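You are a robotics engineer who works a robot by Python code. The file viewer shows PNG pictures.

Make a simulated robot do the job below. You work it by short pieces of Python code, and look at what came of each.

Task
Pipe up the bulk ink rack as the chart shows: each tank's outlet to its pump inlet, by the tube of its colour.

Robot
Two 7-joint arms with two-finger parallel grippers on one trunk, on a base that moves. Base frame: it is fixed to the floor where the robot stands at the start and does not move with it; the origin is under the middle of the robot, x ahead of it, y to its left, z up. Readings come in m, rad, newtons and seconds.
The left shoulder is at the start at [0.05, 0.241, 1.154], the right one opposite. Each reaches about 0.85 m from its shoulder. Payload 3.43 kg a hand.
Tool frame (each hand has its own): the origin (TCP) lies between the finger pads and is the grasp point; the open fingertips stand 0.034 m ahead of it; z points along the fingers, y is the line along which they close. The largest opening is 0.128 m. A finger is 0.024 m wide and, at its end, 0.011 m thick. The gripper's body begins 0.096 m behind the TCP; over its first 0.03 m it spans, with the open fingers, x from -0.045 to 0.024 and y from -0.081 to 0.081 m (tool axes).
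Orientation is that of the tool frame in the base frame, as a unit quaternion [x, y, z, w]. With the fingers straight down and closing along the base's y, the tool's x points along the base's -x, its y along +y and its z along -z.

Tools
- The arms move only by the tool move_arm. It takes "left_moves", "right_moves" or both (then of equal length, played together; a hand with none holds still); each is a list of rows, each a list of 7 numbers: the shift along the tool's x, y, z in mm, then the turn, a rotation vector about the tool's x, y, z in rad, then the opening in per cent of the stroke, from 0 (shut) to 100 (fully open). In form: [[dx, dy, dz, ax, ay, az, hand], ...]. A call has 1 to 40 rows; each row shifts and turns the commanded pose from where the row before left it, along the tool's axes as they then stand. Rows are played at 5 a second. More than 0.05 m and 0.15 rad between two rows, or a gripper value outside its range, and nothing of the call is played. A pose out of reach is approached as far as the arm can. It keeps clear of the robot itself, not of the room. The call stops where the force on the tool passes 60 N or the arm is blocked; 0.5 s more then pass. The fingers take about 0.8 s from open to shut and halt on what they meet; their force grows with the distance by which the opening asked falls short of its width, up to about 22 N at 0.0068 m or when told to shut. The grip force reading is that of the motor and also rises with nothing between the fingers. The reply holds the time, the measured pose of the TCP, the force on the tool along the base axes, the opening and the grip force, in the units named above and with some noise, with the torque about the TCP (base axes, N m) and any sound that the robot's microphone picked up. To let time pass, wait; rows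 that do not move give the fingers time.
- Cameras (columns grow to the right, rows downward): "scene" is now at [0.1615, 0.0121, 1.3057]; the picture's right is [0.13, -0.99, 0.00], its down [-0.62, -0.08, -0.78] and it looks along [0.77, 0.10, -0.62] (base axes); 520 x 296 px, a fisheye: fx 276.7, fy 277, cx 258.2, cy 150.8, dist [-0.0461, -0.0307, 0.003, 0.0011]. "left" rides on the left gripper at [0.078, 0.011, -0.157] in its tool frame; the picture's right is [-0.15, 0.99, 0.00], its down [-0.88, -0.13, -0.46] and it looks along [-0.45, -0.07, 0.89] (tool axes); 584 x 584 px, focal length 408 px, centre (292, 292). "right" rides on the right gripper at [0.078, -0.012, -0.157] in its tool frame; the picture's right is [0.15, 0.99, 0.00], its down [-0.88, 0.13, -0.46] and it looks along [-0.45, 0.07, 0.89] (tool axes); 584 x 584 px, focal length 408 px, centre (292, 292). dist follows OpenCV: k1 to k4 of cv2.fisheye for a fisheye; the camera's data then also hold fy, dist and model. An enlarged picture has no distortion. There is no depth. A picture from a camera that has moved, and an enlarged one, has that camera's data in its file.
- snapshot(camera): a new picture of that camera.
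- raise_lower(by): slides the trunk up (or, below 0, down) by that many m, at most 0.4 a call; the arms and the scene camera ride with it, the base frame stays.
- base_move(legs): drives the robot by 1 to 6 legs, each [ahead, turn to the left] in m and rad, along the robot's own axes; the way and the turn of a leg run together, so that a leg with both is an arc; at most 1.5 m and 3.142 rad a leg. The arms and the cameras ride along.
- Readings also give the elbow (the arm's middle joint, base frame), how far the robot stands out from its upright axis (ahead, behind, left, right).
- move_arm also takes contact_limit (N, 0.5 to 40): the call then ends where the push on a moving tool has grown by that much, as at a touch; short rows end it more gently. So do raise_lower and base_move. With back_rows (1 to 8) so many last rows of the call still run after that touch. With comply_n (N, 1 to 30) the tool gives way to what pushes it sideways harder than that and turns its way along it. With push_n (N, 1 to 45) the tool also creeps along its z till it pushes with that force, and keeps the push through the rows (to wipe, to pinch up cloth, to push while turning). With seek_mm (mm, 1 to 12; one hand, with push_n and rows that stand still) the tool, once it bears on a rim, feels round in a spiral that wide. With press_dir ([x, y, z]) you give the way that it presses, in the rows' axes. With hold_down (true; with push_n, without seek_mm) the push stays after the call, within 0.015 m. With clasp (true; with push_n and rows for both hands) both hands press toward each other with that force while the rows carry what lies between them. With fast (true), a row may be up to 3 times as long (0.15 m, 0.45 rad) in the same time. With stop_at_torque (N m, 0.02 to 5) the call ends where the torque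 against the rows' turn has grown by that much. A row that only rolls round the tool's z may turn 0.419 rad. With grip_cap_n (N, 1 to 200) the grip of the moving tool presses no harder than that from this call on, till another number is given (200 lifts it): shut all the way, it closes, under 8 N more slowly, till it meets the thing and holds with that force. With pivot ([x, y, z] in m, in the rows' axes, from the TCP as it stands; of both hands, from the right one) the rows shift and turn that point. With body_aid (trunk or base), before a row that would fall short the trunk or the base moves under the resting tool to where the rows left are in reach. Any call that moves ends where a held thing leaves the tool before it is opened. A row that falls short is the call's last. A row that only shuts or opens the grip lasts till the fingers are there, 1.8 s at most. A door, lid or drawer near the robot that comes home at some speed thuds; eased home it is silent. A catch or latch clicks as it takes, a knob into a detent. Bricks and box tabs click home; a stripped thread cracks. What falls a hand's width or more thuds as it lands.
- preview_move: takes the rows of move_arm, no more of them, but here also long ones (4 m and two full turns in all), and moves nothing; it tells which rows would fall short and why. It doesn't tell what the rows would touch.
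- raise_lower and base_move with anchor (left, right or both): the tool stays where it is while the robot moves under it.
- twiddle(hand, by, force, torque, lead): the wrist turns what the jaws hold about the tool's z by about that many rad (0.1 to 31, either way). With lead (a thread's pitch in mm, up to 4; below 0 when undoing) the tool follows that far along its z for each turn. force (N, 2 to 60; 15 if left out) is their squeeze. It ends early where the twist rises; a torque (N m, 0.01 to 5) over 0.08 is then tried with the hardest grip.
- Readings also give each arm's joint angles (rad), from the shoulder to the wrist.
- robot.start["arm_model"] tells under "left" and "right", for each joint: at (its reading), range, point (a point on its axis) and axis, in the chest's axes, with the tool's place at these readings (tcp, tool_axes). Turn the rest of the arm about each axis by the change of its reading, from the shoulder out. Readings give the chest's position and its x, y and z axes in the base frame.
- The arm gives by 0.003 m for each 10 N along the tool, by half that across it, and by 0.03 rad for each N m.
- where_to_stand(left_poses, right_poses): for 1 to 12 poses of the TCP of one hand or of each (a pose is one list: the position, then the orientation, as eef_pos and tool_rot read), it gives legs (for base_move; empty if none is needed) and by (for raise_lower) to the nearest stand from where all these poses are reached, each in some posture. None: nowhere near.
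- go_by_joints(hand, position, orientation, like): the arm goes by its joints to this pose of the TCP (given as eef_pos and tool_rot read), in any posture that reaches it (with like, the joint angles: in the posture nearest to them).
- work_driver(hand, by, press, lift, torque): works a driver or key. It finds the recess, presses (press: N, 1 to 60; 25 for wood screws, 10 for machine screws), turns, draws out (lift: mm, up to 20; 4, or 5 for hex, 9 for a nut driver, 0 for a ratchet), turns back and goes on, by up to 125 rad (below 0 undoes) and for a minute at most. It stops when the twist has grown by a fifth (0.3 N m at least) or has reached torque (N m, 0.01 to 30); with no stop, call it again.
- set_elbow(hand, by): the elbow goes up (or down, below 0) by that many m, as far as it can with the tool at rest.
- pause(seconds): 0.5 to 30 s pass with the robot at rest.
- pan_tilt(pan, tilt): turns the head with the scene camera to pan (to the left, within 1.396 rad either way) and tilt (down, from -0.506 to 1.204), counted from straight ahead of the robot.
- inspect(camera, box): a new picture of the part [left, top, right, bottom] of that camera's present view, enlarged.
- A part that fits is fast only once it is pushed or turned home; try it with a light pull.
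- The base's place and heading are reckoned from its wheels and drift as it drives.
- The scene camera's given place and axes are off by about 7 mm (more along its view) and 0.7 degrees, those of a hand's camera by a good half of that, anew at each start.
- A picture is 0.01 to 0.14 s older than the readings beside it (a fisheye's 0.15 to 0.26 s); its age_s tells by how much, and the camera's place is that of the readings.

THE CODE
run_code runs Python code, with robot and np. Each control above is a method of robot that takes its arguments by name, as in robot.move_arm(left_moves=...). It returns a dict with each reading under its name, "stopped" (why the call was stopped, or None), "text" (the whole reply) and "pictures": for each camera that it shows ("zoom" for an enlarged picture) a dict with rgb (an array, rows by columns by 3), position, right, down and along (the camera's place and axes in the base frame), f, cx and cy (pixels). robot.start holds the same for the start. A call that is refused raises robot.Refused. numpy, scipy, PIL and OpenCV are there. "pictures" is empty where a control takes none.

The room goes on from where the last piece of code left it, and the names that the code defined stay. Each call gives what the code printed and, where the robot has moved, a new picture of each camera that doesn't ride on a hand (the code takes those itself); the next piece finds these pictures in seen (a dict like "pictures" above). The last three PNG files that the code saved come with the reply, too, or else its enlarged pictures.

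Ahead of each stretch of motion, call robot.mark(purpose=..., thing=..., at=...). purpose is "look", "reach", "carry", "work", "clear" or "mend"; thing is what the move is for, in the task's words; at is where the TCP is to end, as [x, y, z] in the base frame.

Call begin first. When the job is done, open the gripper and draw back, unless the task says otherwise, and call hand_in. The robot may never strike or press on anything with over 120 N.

Request:
begin()

```text
The code runs in /workdir/runs/start0.
clock: 0.0
left_eef_pos: [0.4318, 0.0919, 1.2716]
left_tool_rot: [-0.001, 1.0, -0.001, 0.0]
left_ft_force: [0.3, -0.1, 0.8]
left_ft_torque: [0.0, -0.02, 0.01]
left_opening: 0.128
left_finger_force: 0.0
left_joint angles: [2.356, 0.26, -1.642, 1.101, -0.916, 2.011, -2.175]
left_elbow: [0.2657, 0.303, 1.3703]
right_eef_pos: [0.3575, -0.2579, 1.2403]
right_tool_rot: [0.0, 1.0, 0.001, -0.001]
right_ft_force: [0.7, -0.8, 0.3]
right_ft_torque: [0.02, -0.02, 0.02]
right_opening: 0.128
right_finger_force: 0.1
right_joint angles: [-0.243, 2.452, 0.813, 1.641, 2.478, -1.803, 0.67]
right_elbow: [0.1232, -0.4262, 1.3909]
trunk travel left (down, up): [-0.325, 0.076]
robot x, y, heading: [0.0014, 0.0041, -0.002]
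stands out: [0.478, 0.28, 0.367, 0.502]
chest position: [-0.0007, -0.0001, 1.1529]
chest axes: [[1.0, 0.0, 0.0], [0.0, 1.0, 0.0], [0.0, 0.0, 1.0]]
head pan, tilt: [0.131, 0.674]
at 0 s; pictures: scene
```

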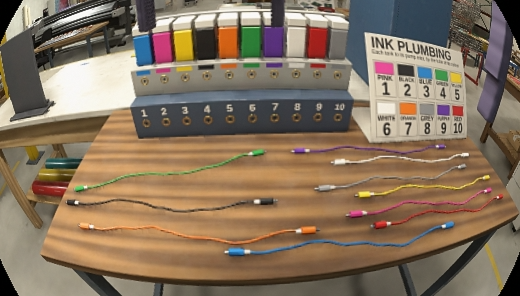

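```python
import json
print(robot.start.keys())
print(robot.start['text'] if 'text' in robot.start else '')
print(robot.start['arm_model'])
p=robot.start['pictures']['scene']
print({k:v for k,v in p.items() if k!='rgb'})
r=robot.inspect(camera='scene',box=[355,20,480,150])
r=robot.inspect(camera='scene',box=[120,0,250,140])
r=robot.inspect(camera='scene',box=[235,0,365,140])
print({k:v for k,v in r['pictures']['zoom'].items() if k!='rgb'}, r['pictures']['zoom']['rgb'].shape)
print(r['text'])
```

```text
dict_keys(['stopped', 'text', 'clock', 'left_eef_pos', 'left_tool_rot', 'left_ft_force', 'left_ft_torque', 'left_opening', 'left_finger_force', 'left_joint angles', 'left_elbow', 'right_eef_pos', 'right_tool_rot', 'right_ft_force', 'right_ft_torque', 'right_opening', 'right_finger_force', 'right_joint angles', 'right_elbow', 'trunk travel left (down, up)', 'robot x, y, heading', 'stands out', 'chest position', 'chest axes', 'head pan, tilt', 'pictures', 'arm_model'])
clock: 0.0
left_eef_pos: [0.4318, 0.0919, 1.2716]
left_tool_rot: [-0.001, 1.0, -0.001, 0.0]
left_ft_force: [0.3, -0.1, 0.8]
left_ft_torque: [0.0, -0.02, 0.01]
left_opening: 0.128
left_finger_force: 0.0
left_joint angles: [2.356, 0.26, -1.642, 1.101, -0.916, 2.011, -2.175]
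left_elbow: [0.2657, 0.303, 1.3703]
right_eef_pos: [0.3575, -0.2579, 1.2403]
right_tool_rot: [0.0, 1.0, 0.001, -0.001]
right_ft_force: [0.7, -0.8, 0.3]
right_ft_torque: [0.02, -0.02, 0.02]
right_opening: 0.128
right_finger_force: 0.1
right_joint angles: [-0.243, 2.452, 0.813, 1.641, 2.478, -1.803, 0.67]
right_elbow: [0.1232, -0.4262, 1.3909]
trunk travel left (down, up): [-0.325, 0.076]
robot x, y, heading: [0.0014, 0.0041, -0.002]
stands out: [0.478, 0.28, 0.367, 0.502]
chest position: [-0.0007, -0.0001, 1.1529]
chest axes: [[1.0, 0.0, 0.0], [0.0, 1.0, 0.0], [0.0, 0.0, 1.0]]
head pan, tilt: [0.131, 0.674]
{'left': {'at': [2.35707, 0.2597, -1.64218, 1.1013, -0.91595, 2.00992, -2.17538], 'range': [[-1.15192, 2.96706], [-0.40143, 2.56563], [-2.56563, 2.56563], [0.03491, 2.51327], [-2.86234, 2.86234], [-2.00713, 2.00713], [-3.00197, 3.00197]], 'point': [[0.05, 0.1767, 0.0], [0.05, 0.2411, 0.0], [0.1135, 0.265, 0.0636], [0.2663, 0.3015, 0.2146], [0.3259, 0.2434, 0.2666], [0.431, 0.0917, 0.3535], [0.431, 0.0917, 0.2985]], 'axis': [[0.0, -1.0, 0.0], [-0.7077, 0.0, 0.7065], [-0.6828, -0.2568, -0.6839], [0.6929, 0.069, -0.7177], [-0.5154, 0.7435, -0.4261], [0.8219, 0.5696, -0.0003], [-0.0004, 0.001, 1.0]], 'slides': [False, False, False, False, False, False, False], 'tcp': [0.4311, 0.0915, 0.1175], 'tool_axes': [[-1.0, -0.0014, -0.0004], [-0.0014, 1.0, -0.001], [0.0004, -0.001, -1.0]]}, 'right': {'at': [-0.24295, 2.45254, 0.8128, 1.63991, 2.47819, -1.80258, 0.66933], 'range': [[-1.15192, 2.96706], [-0.40143, 2.56563], [-2.56563, 2.56563], [0.03491, 2.51327], [-2.86234, 2.86234], [-2.00713, 2.00713], [-3.00197, 3.00197]], 'point': [[0.05, -0.1768, 0.0], [0.05, -0.2412, 0.0], [0.0673, -0.3003, 0.0697], [0.1231, -0.427, 0.2379], [0.2012, -0.3811, 0.2753], [0.357, -0.258, 0.3223], [0.3571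, -0.258, 0.2673]], 'axis': [[0.0, -1.0, 0.0], [-0.9706, 0.0, 0.2406], [0.1857, -0.6358, 0.7492], [-0.5997, 0.5306, 0.599], [0.7637, 0.6031, 0.2304], [0.6197, -0.7849, 0.0002], [0.0007, 0.0002, -1.0]], 'slides': [False, False, False, False, False, False, False], 'tcp': [0.3572, -0.258, 0.0863], 'tool_axes': [[-1.0, 0.001, -0.0007], [0.001, 1.0, 0.0002], [0.0007, 0.0002, -1.0]]}}
{'position': array([0.1615, 0.0121, 1.3057]), 'right': array([ 0.1309, -0.9914,  0.    ]), 'down': array([-0.6187, -0.0817, -0.7814]), 'along': array([ 0.7746,  0.1023, -0.6241]), 'f': 276.7, 'cx': 258.2, 'cy': 150.8, 'fy': 277.0, 'dist': array([-0.0461, -0.0307,  0.003 ,  0.0011]), 'model': 'fisheye', 'age_s': 0.216}
{'position': array([0.1615, 0.0121, 1.3057]), 'right': array([ 0.1309, -0.9914,  0.    ]), 'down': array([-0.6187, -0.0817, -0.7814]), 'along': array([ 0.7746,  0.1023, -0.6241]), 'f': 826.6, 'cx': 103.4, 'cy': 552.3, 'age_s': 0.216} (520, 520, 3)
2.99 times; it has an f, cx and cy of its own
at 0 s; pictures: 002_zoom.png, 003_zoom.png, 004_zoom.png
```

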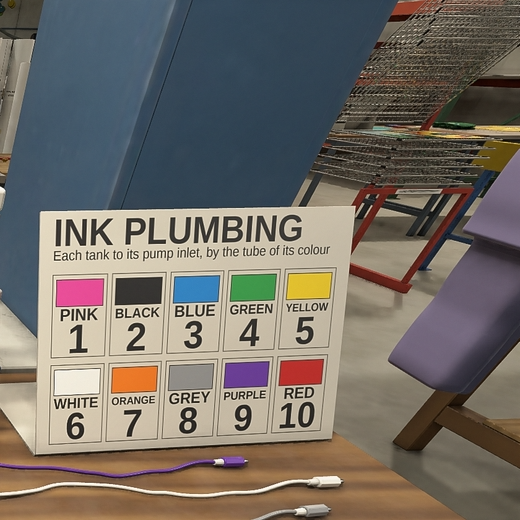

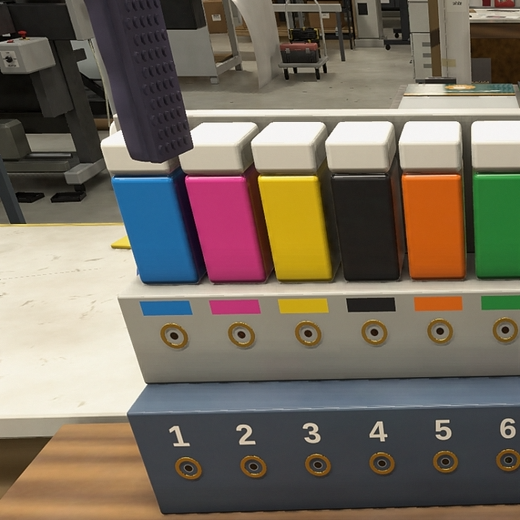

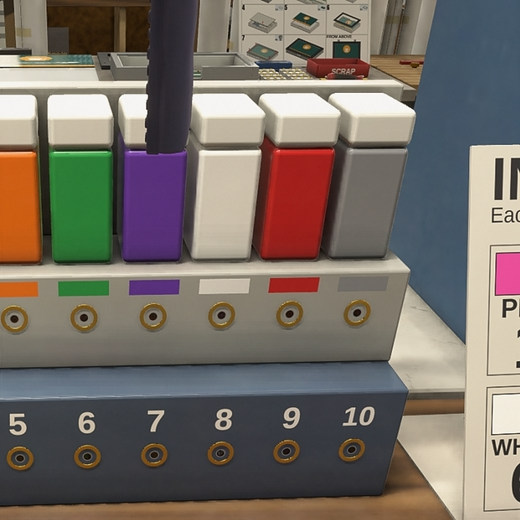

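```python
r=robot.inspect(camera='scene',box=[215,215,335,270])
r=robot.inspect(camera='scene',box=[290,215,340,245])
r=robot.inspect(camera='scene',box=[200,60,260,135])
```

```text
at 0 s; pictures: 005_zoom.png, 006_zoom.png, 007_zoom.png
```

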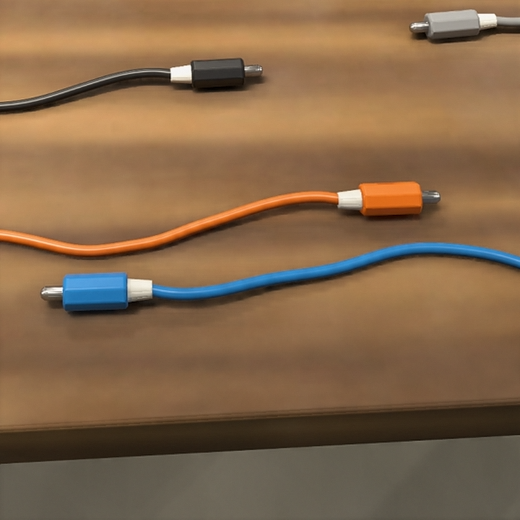

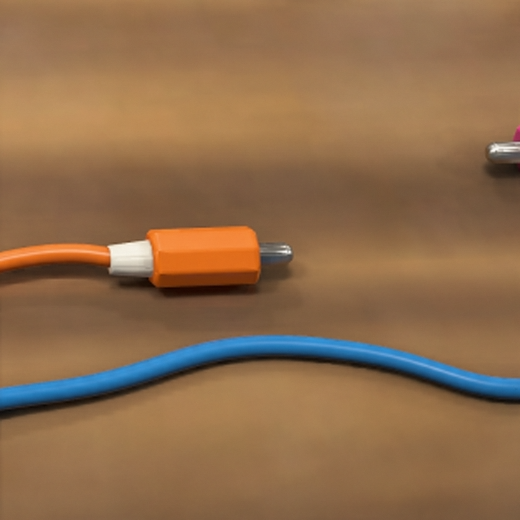

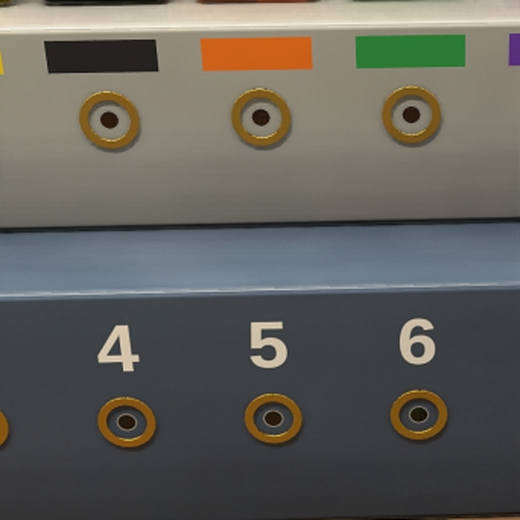

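```python
from PIL import Image
import cv2
def save(p,name):
    Image.fromarray(np.asarray(p['rgb']).astype(np.uint8)).save(name)
rl=robot.snapshot(camera='left'); rr=robot.snapshot(camera='right')
L0=rl['pictures']['left']; R0=rr['pictures']['right']
save(L0,'L0.png'); save(R0,'R0.png')
for p in (L0,R0): print({k:v for k,v in p.items() if k!='rgb'})
```

```text
{'position': array([0.3525, 0.1019, 1.4289]), 'right': array([ 1.444e-01,  9.895e-01, -2.000e-04]), 'down': array([ 0.8804, -0.1284,  0.4565]), 'along': array([ 0.4518, -0.0661, -0.8897]), 'f': 407.7, 'cx': 292.0, 'cy': 292.0, 'age_s': 0.039}
{'position': array([ 0.2795, -0.2689,  1.3968]), 'right': array([-1.461e-01,  9.893e-01, -9.000e-04]), 'down': array([0.8801, 0.1303, 0.4566]), 'along': array([ 0.4519,  0.0659, -0.8897]), 'f': 407.7, 'cx': 292.0, 'cy': 292.0, 'age_s': 0.03}
at 0 s; pictures: L0.png, R0.png
```

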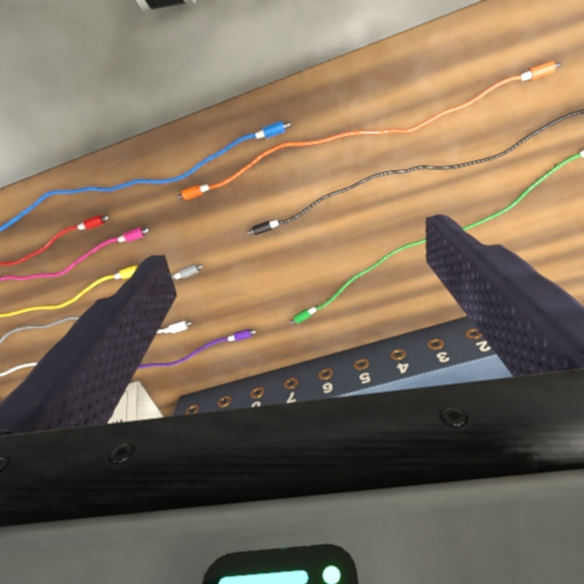

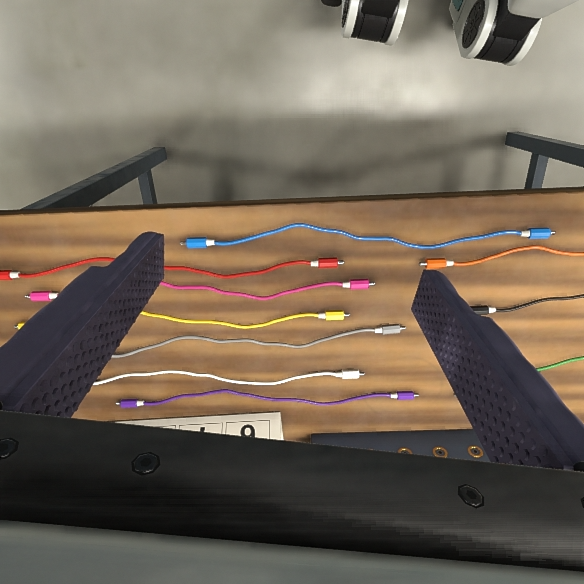

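```python
from scipy.spatial.transform import Rotation as Rot
from scipy.optimize import least_squares
def Rm(p): return np.array([p['right'],p['down'],p['along']],float)
def ray(p,u,v):
    if p.get('model')=='fisheye':
        K=np.array([[p['f'],0,p['cx']],[0,p['fy'],p['cy']],[0,0,1.]])
        xy=cv2.fisheye.undistortPoints(np.array([[[u,v]]],float),K,np.array(p['dist'],float))[0,0]
    else: xy=np.array([(u-p['cx'])/p['f'],(v-p['cy'])/p['f']])
    d=Rm(p).T@np.array([xy[0],xy[1],1.]); return np.array(p['position'],float),d/np.linalg.norm(d)
def proj(p,X):
    X=np.atleast_2d(np.array(X,float)); c=(X-np.array(p['position']))@Rm(p).T
    if p.get('model')=='fisheye':
        K=np.array([[p['f'],0,p['cx']],[0,p['fy'],p['cy']],[0,0,1.]])
        uv=cv2.fisheye.distortPoints((c[:,:2]/c[:,2:])[None],K,np.array(p['dist'],float))[0]
    else: uv=c[:,:2]/c[:,2:]*p['f']+np.array([p['cx'],p['cy']])
    return uv if len(uv)>1 else uv[0]
def tri(rays):
    A=np.zeros((3,3));b=np.zeros(3)
    for o,d in rays:
        M=np.eye(3)-np.outer(d,d);A+=M;b+=M@o
    X=np.linalg.solve(A,b)
    return X,[round(float(np.linalg.norm(np.cross(X-o,d)))*1000,1) for o,d in rays]
def onz(p,u,v,z):
    o,d=ray(p,u,v); return o+d*(z-o[2])/d[2]
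def zoom(cam,box):
    return robot.inspect(camera=cam,box=[int(round(b)) for b in box])['pictures']['zoom']
np.set_printoptions(precision=4,suppress=True,linewidth=160)
S0=robot.start['pictures']['scene']
for n,s,l,r_ in [('blueL',(236,253),(274,130),(540,233)),('orangeR',(309,230),(191,192),(435,264)),('red L',(380,225),(93,222),(328,263)),('pinkL',(356,214),(133,235),(361,285)),('purpL',(299,150),(240,336),(405,396)),('whiteL',(340,161),(178,327),(351,374))]:
    print(n,tri([ray(S0,*s),ray(L0,*l),ray(R0,*r_)]),tri([ray(L0,*l),ray(R0,*r_)]))
for n,s,l in [('4',(207,120),(399,355)),('5',(230,120),(363,365)),('9',(319,119),(224,401)),('10',(340,118),(192,410)),('2',(164,121),(473,333))]:
    print(n,tri([ray(S0,*s),ray(L0,*l)]))
Z1=zoom('left',[170,290,350,430]);Z2=zoom('left',[330,290,510,430]);Z3=zoom('right',[380,400,500,480])
```

```text
blueL (array([0.4013, 0.0771, 0.886 ]), [6.2, 5.0, 4.0]) (array([0.4018, 0.0722, 0.8943]), [1.6, 1.6])
orangeR (array([ 0.4628, -0.0461,  0.8887]), [3.9, 3.7, 4.1]) (array([ 0.4621, -0.0483,  0.8942]), [2.8, 2.8])
red L (array([ 0.4827, -0.1901,  0.8885]), [3.2, 2.7, 4.0]) (array([ 0.482 , -0.1901,  0.8945]), [2.4, 2.4])
pinkL (array([ 0.507 , -0.1399,  0.8918]), [3.8, 2.8, 3.9]) (array([ 0.5061, -0.1404,  0.8985]), [2.0, 2.0])
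purpL (array([ 0.6907, -0.0245,  0.8934]), [6.8, 5.2, 2.8]) (array([ 0.6873, -0.0286,  0.8988]), [1.3, 1.3])
whiteL (array([ 0.6613, -0.1196,  0.8929]), [2.6, 2.3, 1.9]) (array([ 0.6599, -0.1209,  0.895 ]), [1.5, 1.5])
4 (array([0.7218, 0.2101, 0.9419]), [5.5, 5.5])
5 (array([0.7389, 0.1564, 0.9344]), [4.0, 4.0])
9 (array([ 0.7824, -0.0685,  0.9299]), [2.1, 2.1])
10 (array([ 0.7924, -0.1246,  0.9322]), [0.3, 0.3])
2 (array([0.6886, 0.3114, 0.9543]), [7.8, 7.8])
at 0 s; pictures: 010_zoom.png, 011_zoom.png, 012_zoom.png
```

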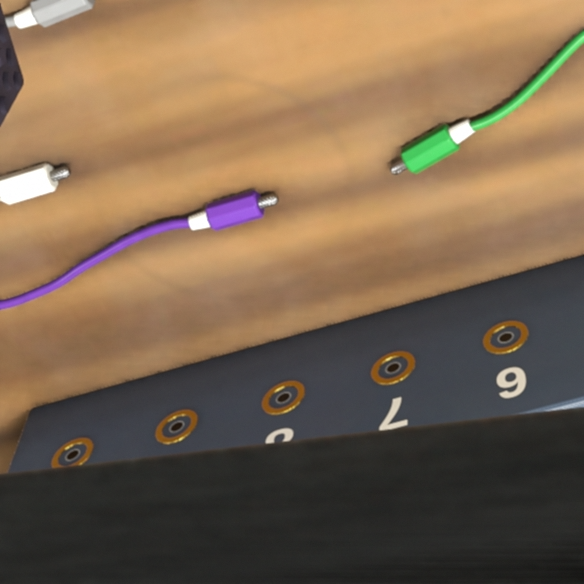

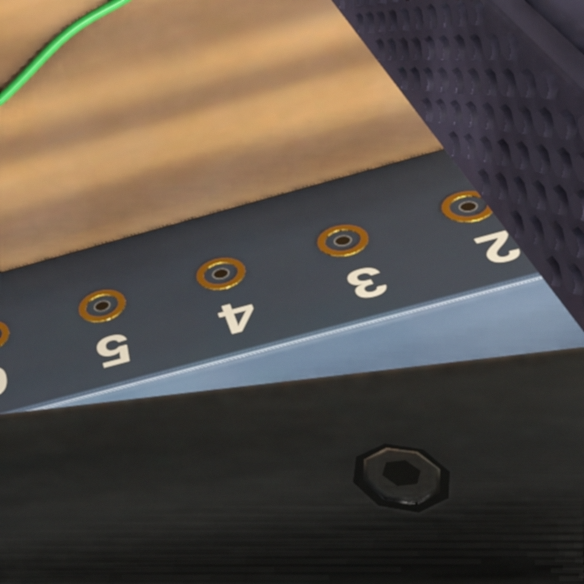

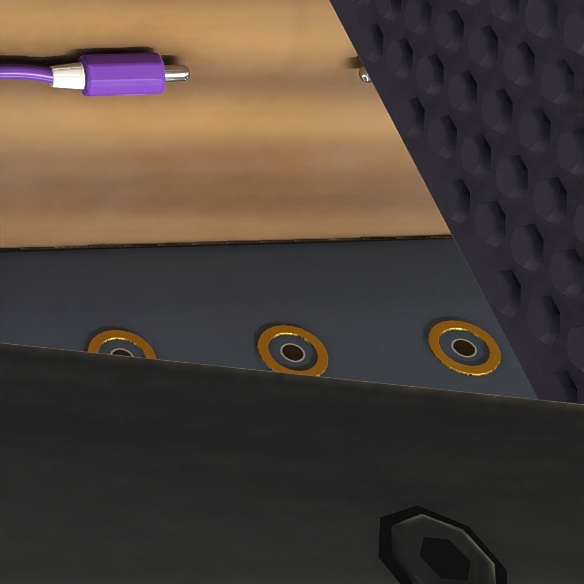

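```python
def rings(p,minr=6):
    rgb=np.asarray(p['rgb']).astype(np.uint8)
    hsv=cv2.cvtColor(rgb,cv2.COLOR_RGB2HSV)
    m=((hsv[...,0]>=10)&(hsv[...,0]<=32)&(hsv[...,1]>110)&(hsv[...,2]>60)).astype(np.uint8)
    m=cv2.morphologyEx(m,cv2.MORPH_CLOSE,np.ones((3,3),np.uint8))
    cs,h=cv2.findContours(m,cv2.RETR_CCOMP,cv2.CHAIN_APPROX_NONE)
    out=[]
    if h is None: return out
    for i,c in enumerate(cs):
        if h[0][i][3]!=-1 or h[0][i][2]==-1 or len(c)<30: continue
        e=cv2.fitEllipse(c)
        a=cv2.contourArea(c); ea=np.pi*e[1][0]*e[1][1]/4
        if abs(a/ea-1)>0.04 or min(e[1])<2*minr: continue
        # dark hole
        g=rgb.astype(float).mean(2)
        mk=np.zeros(m.shape,np.uint8); cv2.ellipse(mk,(e[0],(e[1][0]*0.5,e[1][1]*0.5),e[2]),1,-1)
        v=g[mk>0]; lo=np.percentile(v,8); hi=np.percentile(v,75)
        d=((g<(lo*0.6+hi*0.4))&(mk>0)).astype(np.uint8)
        n,lab,st,ce=cv2.connectedComponentsWithStats(d)
        if n<2: continue
        k=1+np.argmin(np.linalg.norm(ce[1:]-np.array(e[0]),axis=1)+1000*(st[1:,4]<0.02*ea))
        out.append(dict(ring=np.array(e[0]),ax=e[1],ang=e[2],hole=ce[k],harea=st[k,4],cont=c[:,0,:]))
    return out
SZ=[]
lowpx=[(146,121),(164,121),(185,121),(207,120),(230,120),(252,120),(275,120),(297,119),(319,119),(340,118)]
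uppx=[(143,81),(163,79),(185,77),(207,76),(230,75),(253,75),(275,75),(297,75),(318,75),(339,77)]
obsS={}
for row,px in (('low',lowpx),('up',uppx)):
    for i,(u,v) in enumerate(px):
        z=zoom('scene',[u-30,v-30,u+30,v+30])
        o,d=ray(S0,u,v); c=proj(z,o+d)
        rs=rings(z)
        if not rs: print(row,i,'none'); continue
        b=min(rs,key=lambda r:np.linalg.norm(r['ring']-c))
        obsS[(row,i)]=(z,b)
        print(row,i+1,round(z['f']),b['ring'].round(1),b['hole'].round(1),np.round(b['ax'],1),round(b['ang']),b['harea'],np.linalg.norm(b['ring']-c).round(1))
save(obsS[('up',9)][0],'a.png');save(obsS[('low',0)][0],'b.png');save(obsS[('up',0)][0],'c.png')
```

```text
low 1 1855 [286.9 291.8] [287.3 291.9] [49.4 65.7] 113 184 19.2
low 2 1940 [295.3 282.2] [295.4 282. ] [52.7 67.1] 112 199 20.6
low 3 1940 [287.5 272. ] [287.5 271.9] [53.4 65.2] 108 199 14.4
low 4 1940 [278.8 270.3] [278.9 270.3] [53.9 63.7] 102 193 10.4
low 5 1940 [268.6 262.3] [268.6 262.3] [54.2 62.7] 95 191 5.2
low 6 1940 [266.6 255.8] [266.5 255.8] [53.8 62.1] 86 185 10.3
low 7 1940 [256.4 252.8] [256.4 252.7] [53.3 62. ] 77 184 12.5
low 8 1940 [251.1 259.1] [251.  259.2] [52.5 62.3] 71 185 8.2
low 9 1940 [240.6 259.6] [240.6 259.6] [51.4 63. ] 66 183 12.4
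low 10 1940 [229.1 268.5] [229.  268.4] [50.  63.8] 62 175 15.1
up 1 1689 [301.2 285. ] [301.2 285. ] [49.5 63.6] 124 205 13.9
up 2 1845 [295.6 283.9] [295.7 283.9] [54.7 67.2] 124 246 12.6
up 3 1940 [281.7 283.6] [281.8 283.5] [58.9 68.4] 123 263 5.4
up 4 1940 [273.8 277.1] [273.7 277.1] [59.9 66.3] 120 266 1.2
up 5 1940 [263.6 273.7] [263.5 273.6] [60.7 64.4] 116 261 5.3
up 6 1940 [252.6 266.3] [252.5 266.3] [61.3 63.3] 85 254 9.9
up 7 1940 [248.3 265.3] [248.3 265.3] [60.2 63.8] 58 249 8.8
up 8 1940 [242.8 268.4] [242.6 268.3] [58.5 64.8] 52 244 8.3
up 9 1940 [240.3 274.4] [240.2 274.3] [56.8 66.1] 50 249 4.8
up 10 1940 [230.5 267.6] [230.2 267.5] [55.3 67.7] 50 247 15.1
at 0 s; pictures: a.png, b.png, c.png
```

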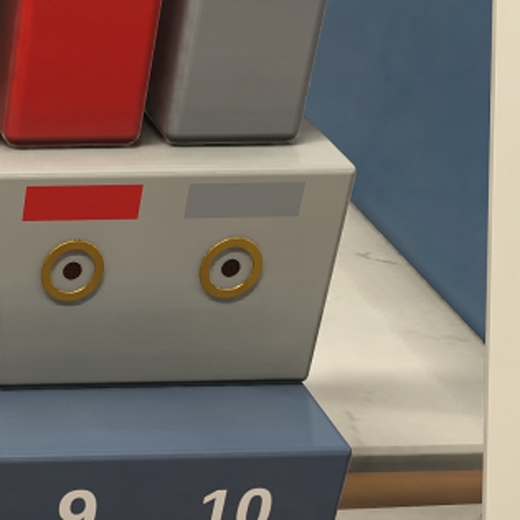

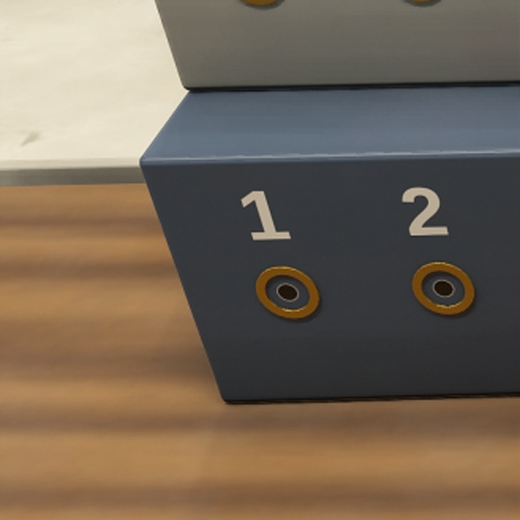

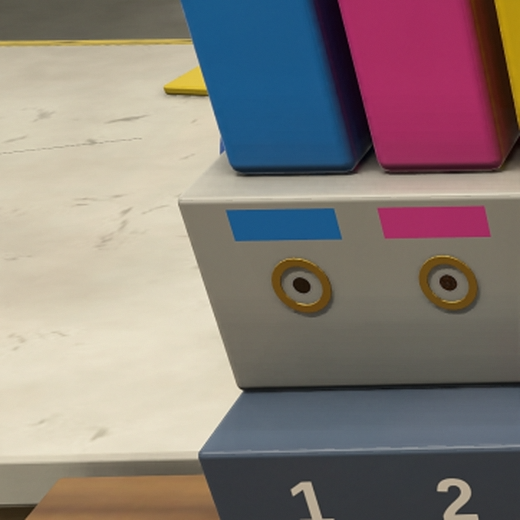

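```python
plugpx={'greenL':(79,189),'greenR':(257,153),'blackL':(72,202),'blackR':(267,202),'orangeL':(86,226),'orangeR':(309,230),'blueL':(236,253),'blueR':(448,225),
'purpleL':(299,150),'purpleR':(441,147),'whiteL':(340,161),'whiteR':(465,155),'greyL':(324,188),'greyR':(462,166),'yellowL':(364,194),'yellowR':(488,178),'pinkL':(356,214),'pinkR':(487,191),'redL':(380,225),'redR':(498,197)}
P0={k:onz(S0,*v,0.893) for k,v in plugpx.items()}
def zoomat(cam,p,X,half):
    u,v=proj(p,X); H,W=np.asarray(p['rgb']).shape[:2]
    if not(0<u<W and 0<v<H): return None
    b=[max(0,u-half),max(0,v-half),min(W,u+half),min(H,v+half)]
    return zoom(cam,b)
PZ={}
for k,X in P0.items():
    PZ[('scene',k)]=zoomat('scene',S0,X,24)
    for cam,p in (('left',L0),('right',R0)):
        z=zoomat(cam,p,X,48)
        if z is not None: PZ[(cam,k)]=z
def montage(items,name,sz=260,cols=5):
    rows=(len(items)+cols-1)//cols
    M=np.zeros((rows*sz,cols*sz,3),np.uint8)
    for i,(t,im) in enumerate(items):
        a=cv2.resize(np.asarray(im).astype(np.uint8),(sz,sz),interpolation=cv2.INTER_AREA).copy()
        cv2.putText(a,t,(4,16),0,0.5,(255,255,0),1)
        M[i//cols*sz:(i//cols+1)*sz,i%cols*sz:(i%cols+1)*sz]=a
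    Image.fromarray(M).save(name)
for cam in ('scene','left','right'):
    montage([(k,z['rgb']) for (c,k),z in PZ.items() if c==cam],cam+'_m.png')
print(P0)
```

```text
{'greenL': array([0.4707, 0.4893, 0.893 ]), 'greenR': array([0.6651, 0.0815, 0.893 ]), 'blackL': array([0.4277, 0.4848, 0.893 ]), 'blackR': array([0.5166, 0.0416, 0.893 ]), 'orangeL': array([0.378 , 0.4027, 0.893 ]), 'orangeR': array([ 0.4571, -0.0421,  0.893 ]), 'blueL': array([0.3932, 0.0808, 0.893 ]), 'blueR': array([ 0.4725, -0.3615,  0.893 ]), 'purpleL': array([ 0.6897, -0.0177,  0.893 ]), 'purpleR': array([ 0.7631, -0.4587,  0.893 ]), 'whiteL': array([ 0.6608, -0.1168,  0.893 ]), 'whiteR': array([ 0.7363, -0.5521,  0.893 ]), 'greyL': array([ 0.568 , -0.0734,  0.893 ]), 'greyR': array([ 0.681 , -0.5076,  0.893 ]), 'yellowL': array([ 0.5579, -0.1616,  0.893 ]), 'yellowR': array([ 0.6351, -0.609 ,  0.893 ]), 'pinkL': array([ 0.5018, -0.1368,  0.893 ]), 'pinkR': array([ 0.5803, -0.5694,  0.893 ]), 'redL': array([ 0.4758, -0.1853,  0.893 ]), 'redR': array([ 0.5561, -0.6143,  0.893 ])}
at 0 s; pictures: scene_m.png, left_m.png, right_m.png
```

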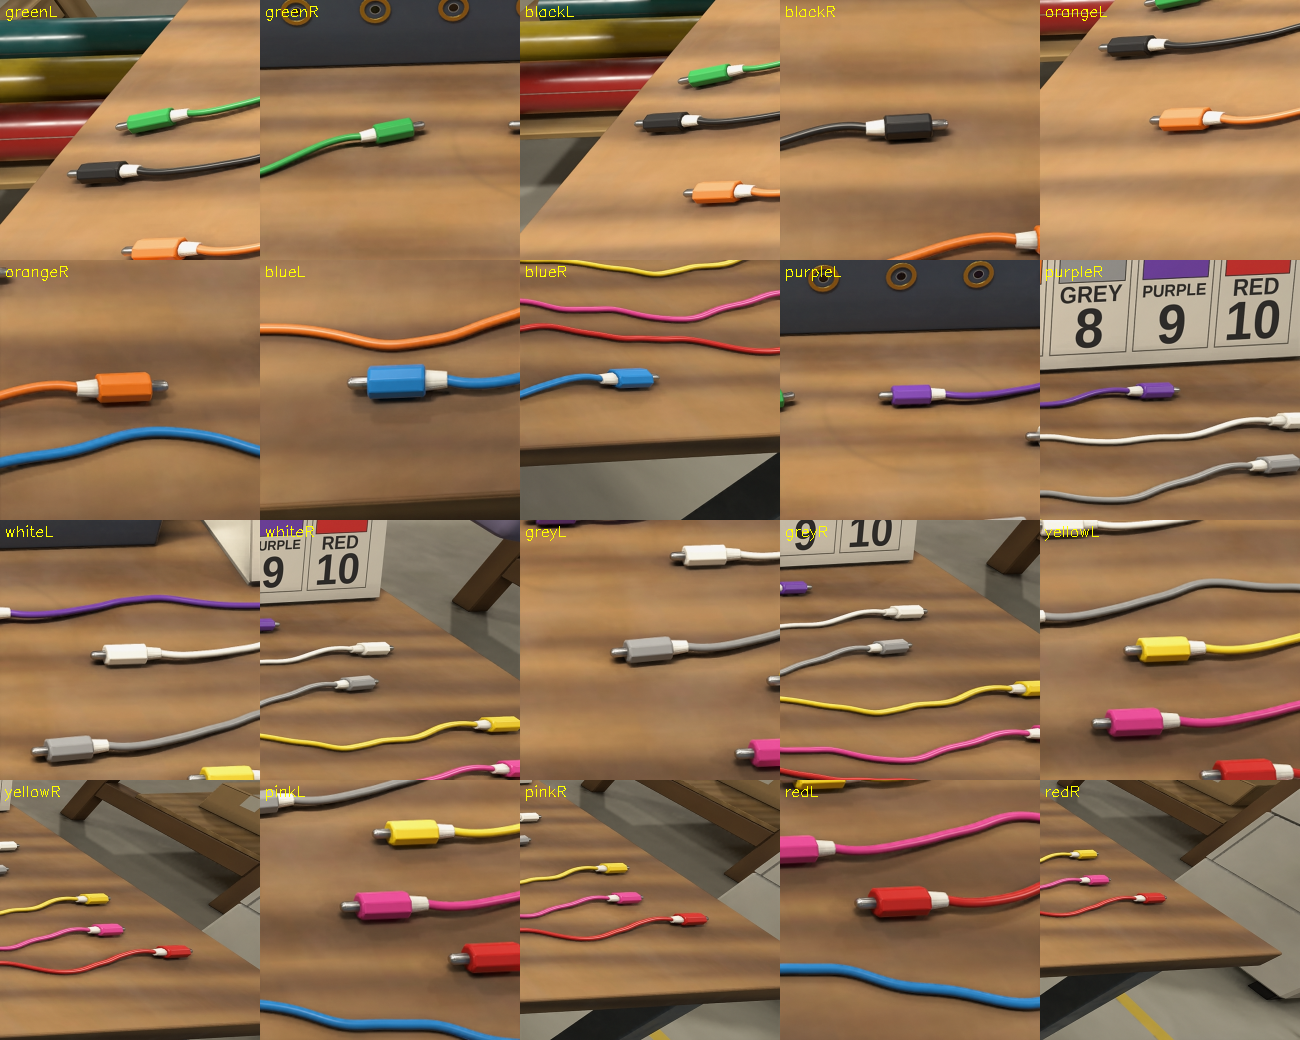

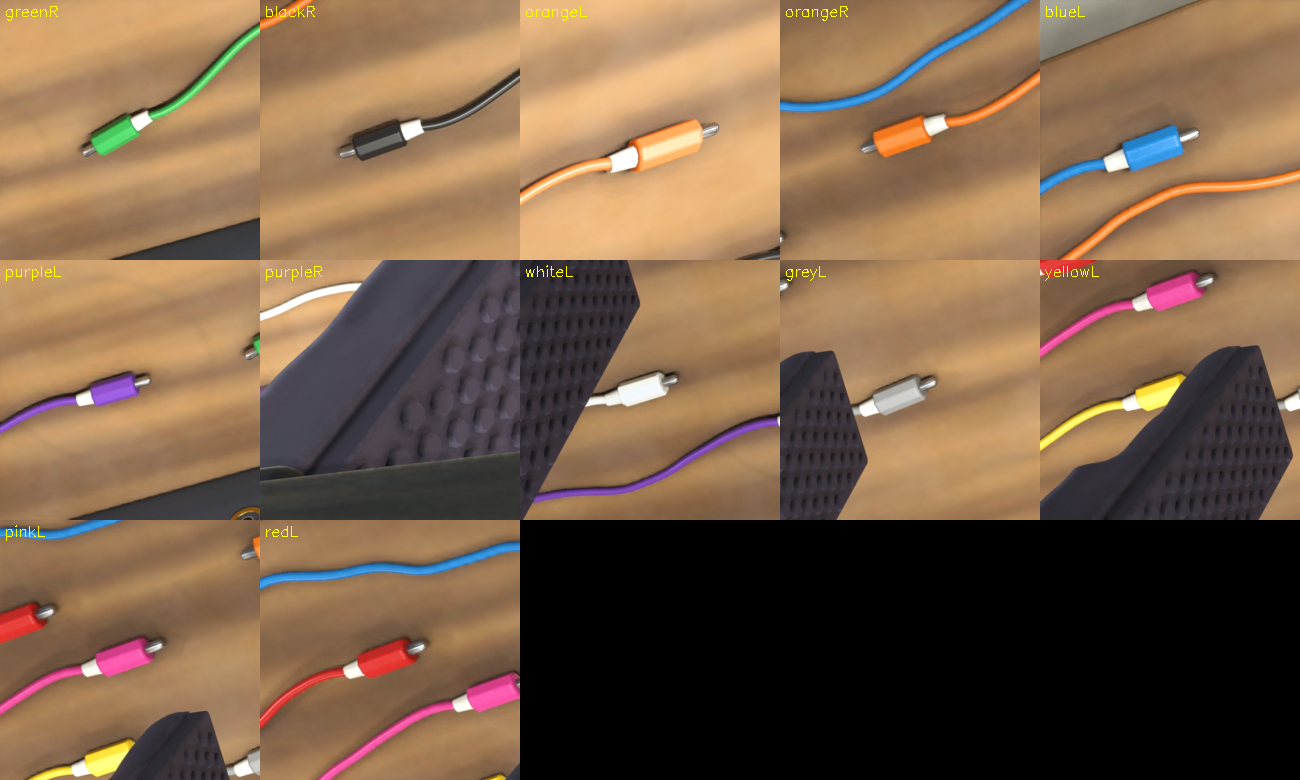

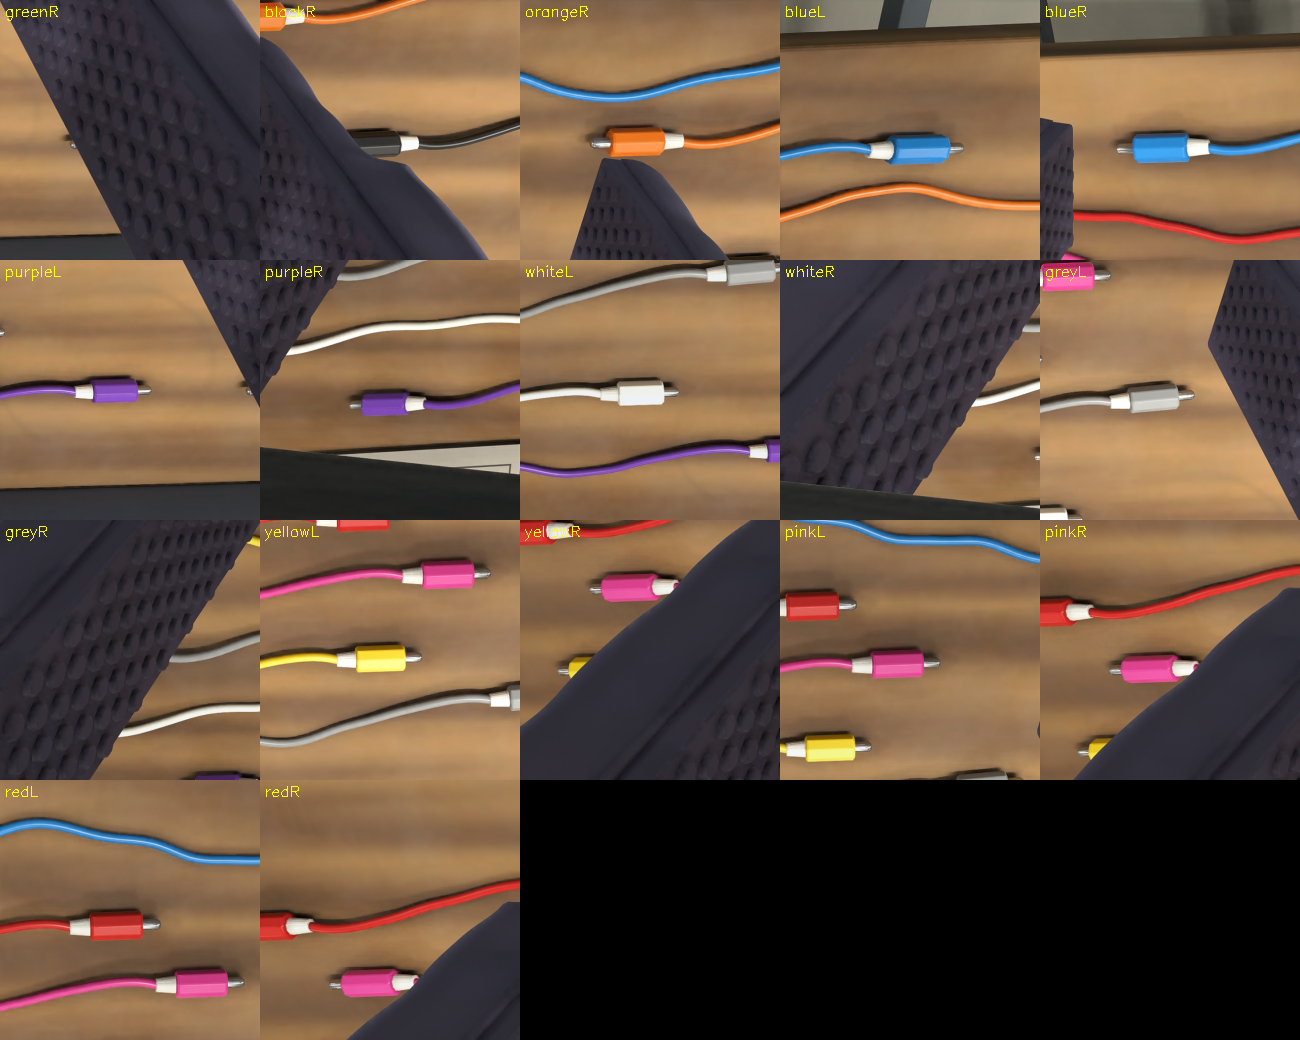

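```python
def crop(z,c,h,s=4):
    im=np.asarray(z['rgb']).astype(np.uint8)
    M=np.array([[s,0,-s*(c[0]-h)],[0,s,-s*(c[1]-h)]],float)
    return cv2.warpAffine(im,M,(2*h*s,2*h*s),flags=cv2.INTER_CUBIC)
z=PZ[('right','blueR')]; print(z['f'],z['rgb'].shape)
Image.fromarray(crop(z,(290,332),130,4)).save('a.png')
z=PZ[('scene','blueL')]; print(z['f'],z['rgb'].shape)
Image.fromarray(crop(z,(275,243),130,4)).save('b.png')
z=PZ[('right','redL')]; print(z['f'],z['rgb'].shape)
Image.fromarray(crop(z,(260,328),130,4)).save('c.png')
```

```text
2480.2 (584, 584, 3)
1939.8 (520, 520, 3)
2480.2 (584, 584, 3)
at 0 s; pictures: a.png, b.png, c.png
```

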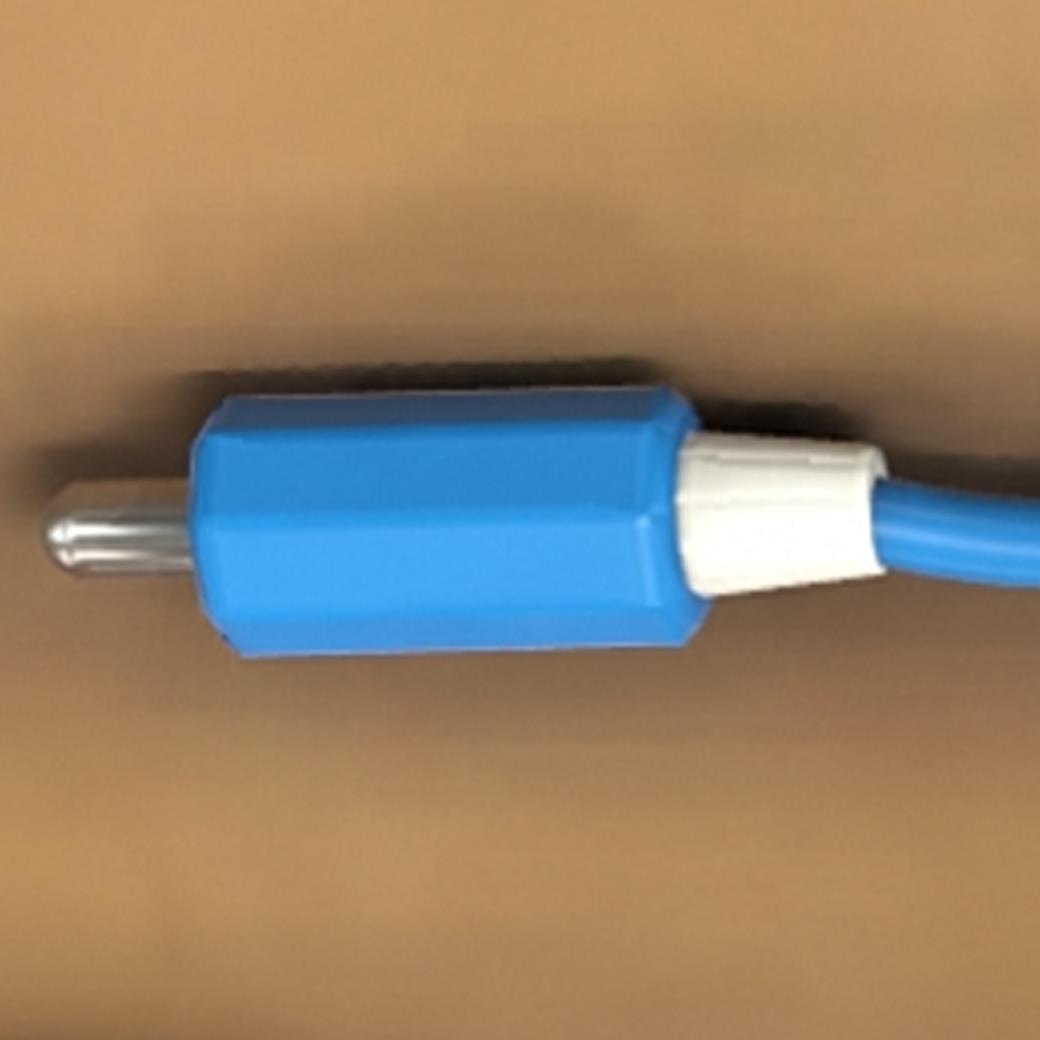

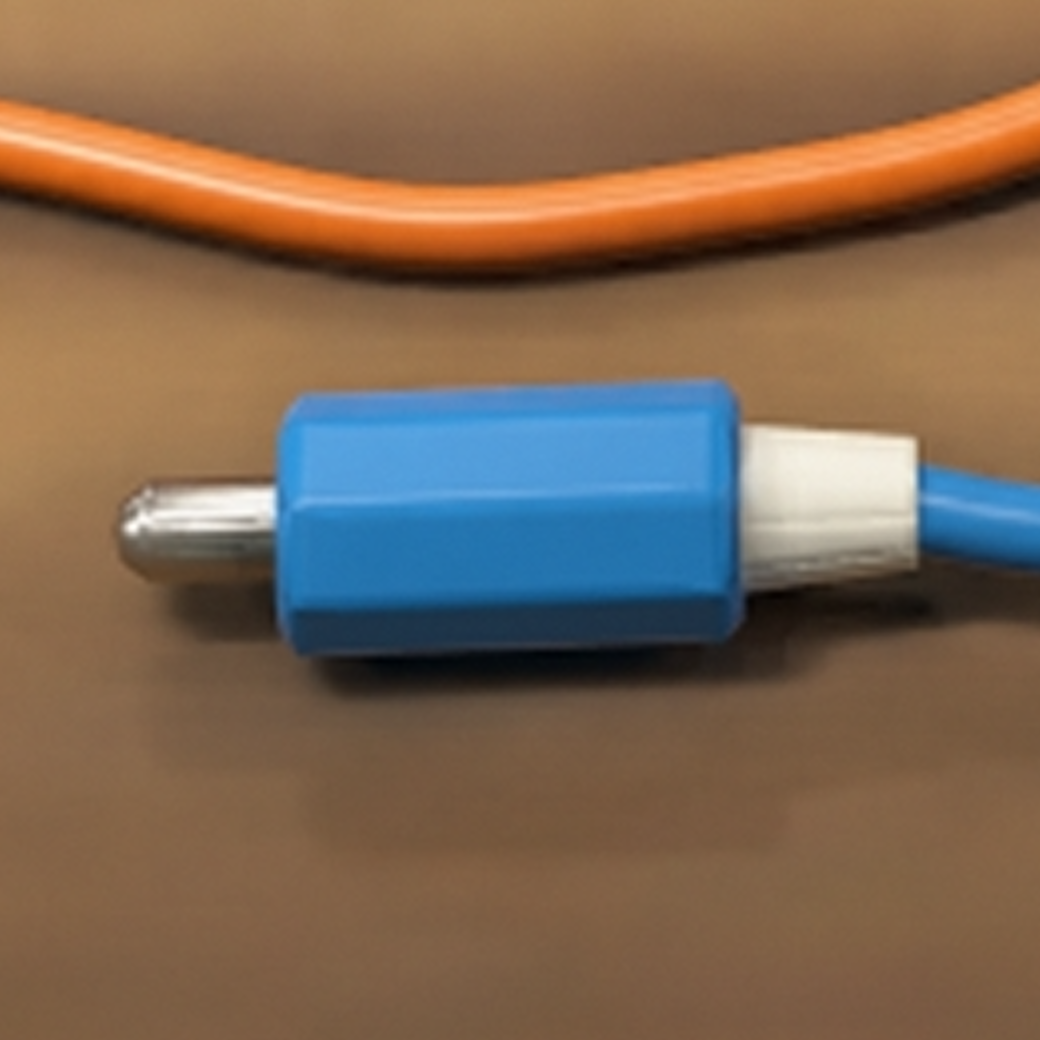

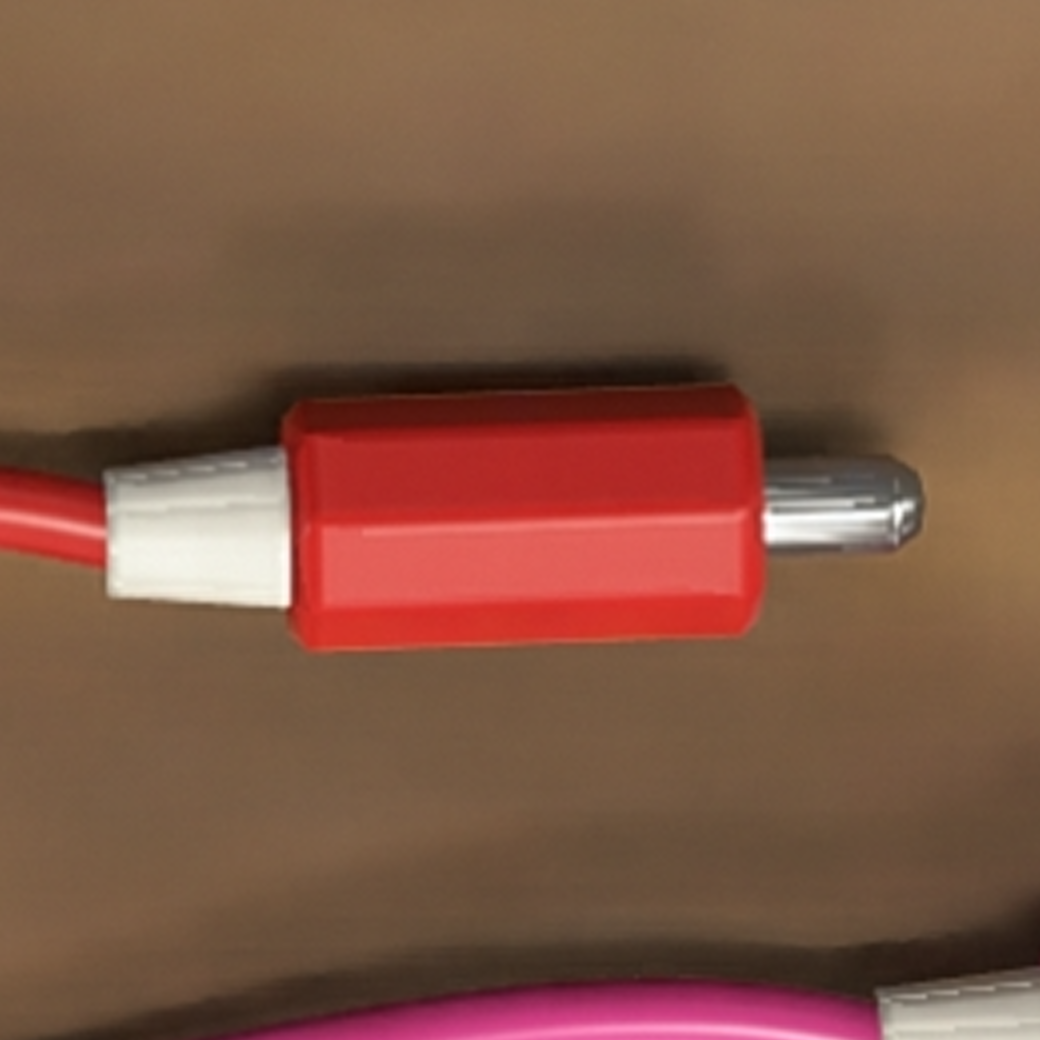

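```python
a=zoom('right',[292,0,584,292]); b=zoom('right',[0,0,292,292]); c=zoom('left',[0,0,292,292])
for n,(u,v) in dict(tipA=(163,150),A2=(20,207),tipB=(508,135),B2=(584,150),wheel1=(375,43),wheel2=(505,64)).items(): print(n,onz(R0,u,v,0.03))
for u,v in [(0,211),(292,200),(584,187)]: print('edge',onz(R0,u,v,0.886))
for u,v in [(0,188),(480,0)]: print('edge',onz(L0,u,v,0.886))
for u,v in [(42,256),(113,112),(518,222),(490,140)]: print('corner',onz(S0,u,v,0.886))
```

```text
tipA [ 0.5293 -0.6502  0.03  ]
A2 [ 0.7876 -1.1316  0.03  ]
tipB [0.3251 0.4233 0.03  ]
B2 [0.3325 0.6807 0.03  ]
wheel1 [ 0.1446 -0.0494  0.03  ]
wheel2 [0.1404 0.3395 0.03  ]
edge [ 0.4785 -0.6174  0.886 ]
edge [ 0.4098 -0.2501  0.886 ]
edge [0.3406 0.1066 0.886 ]
edge [ 0.4193 -0.2985  0.886 ]
edge [0.3025 0.317  0.886 ]
corner [0.2634 0.4936 0.886 ]
corner [0.829  0.6047 0.886 ]
corner [ 0.4597 -0.6877  0.886 ]
corner [ 0.8637 -0.7881  0.886 ]
at 0 s; pictures: 082_zoom.png, 083_zoom.png, 084_zoom.png
```

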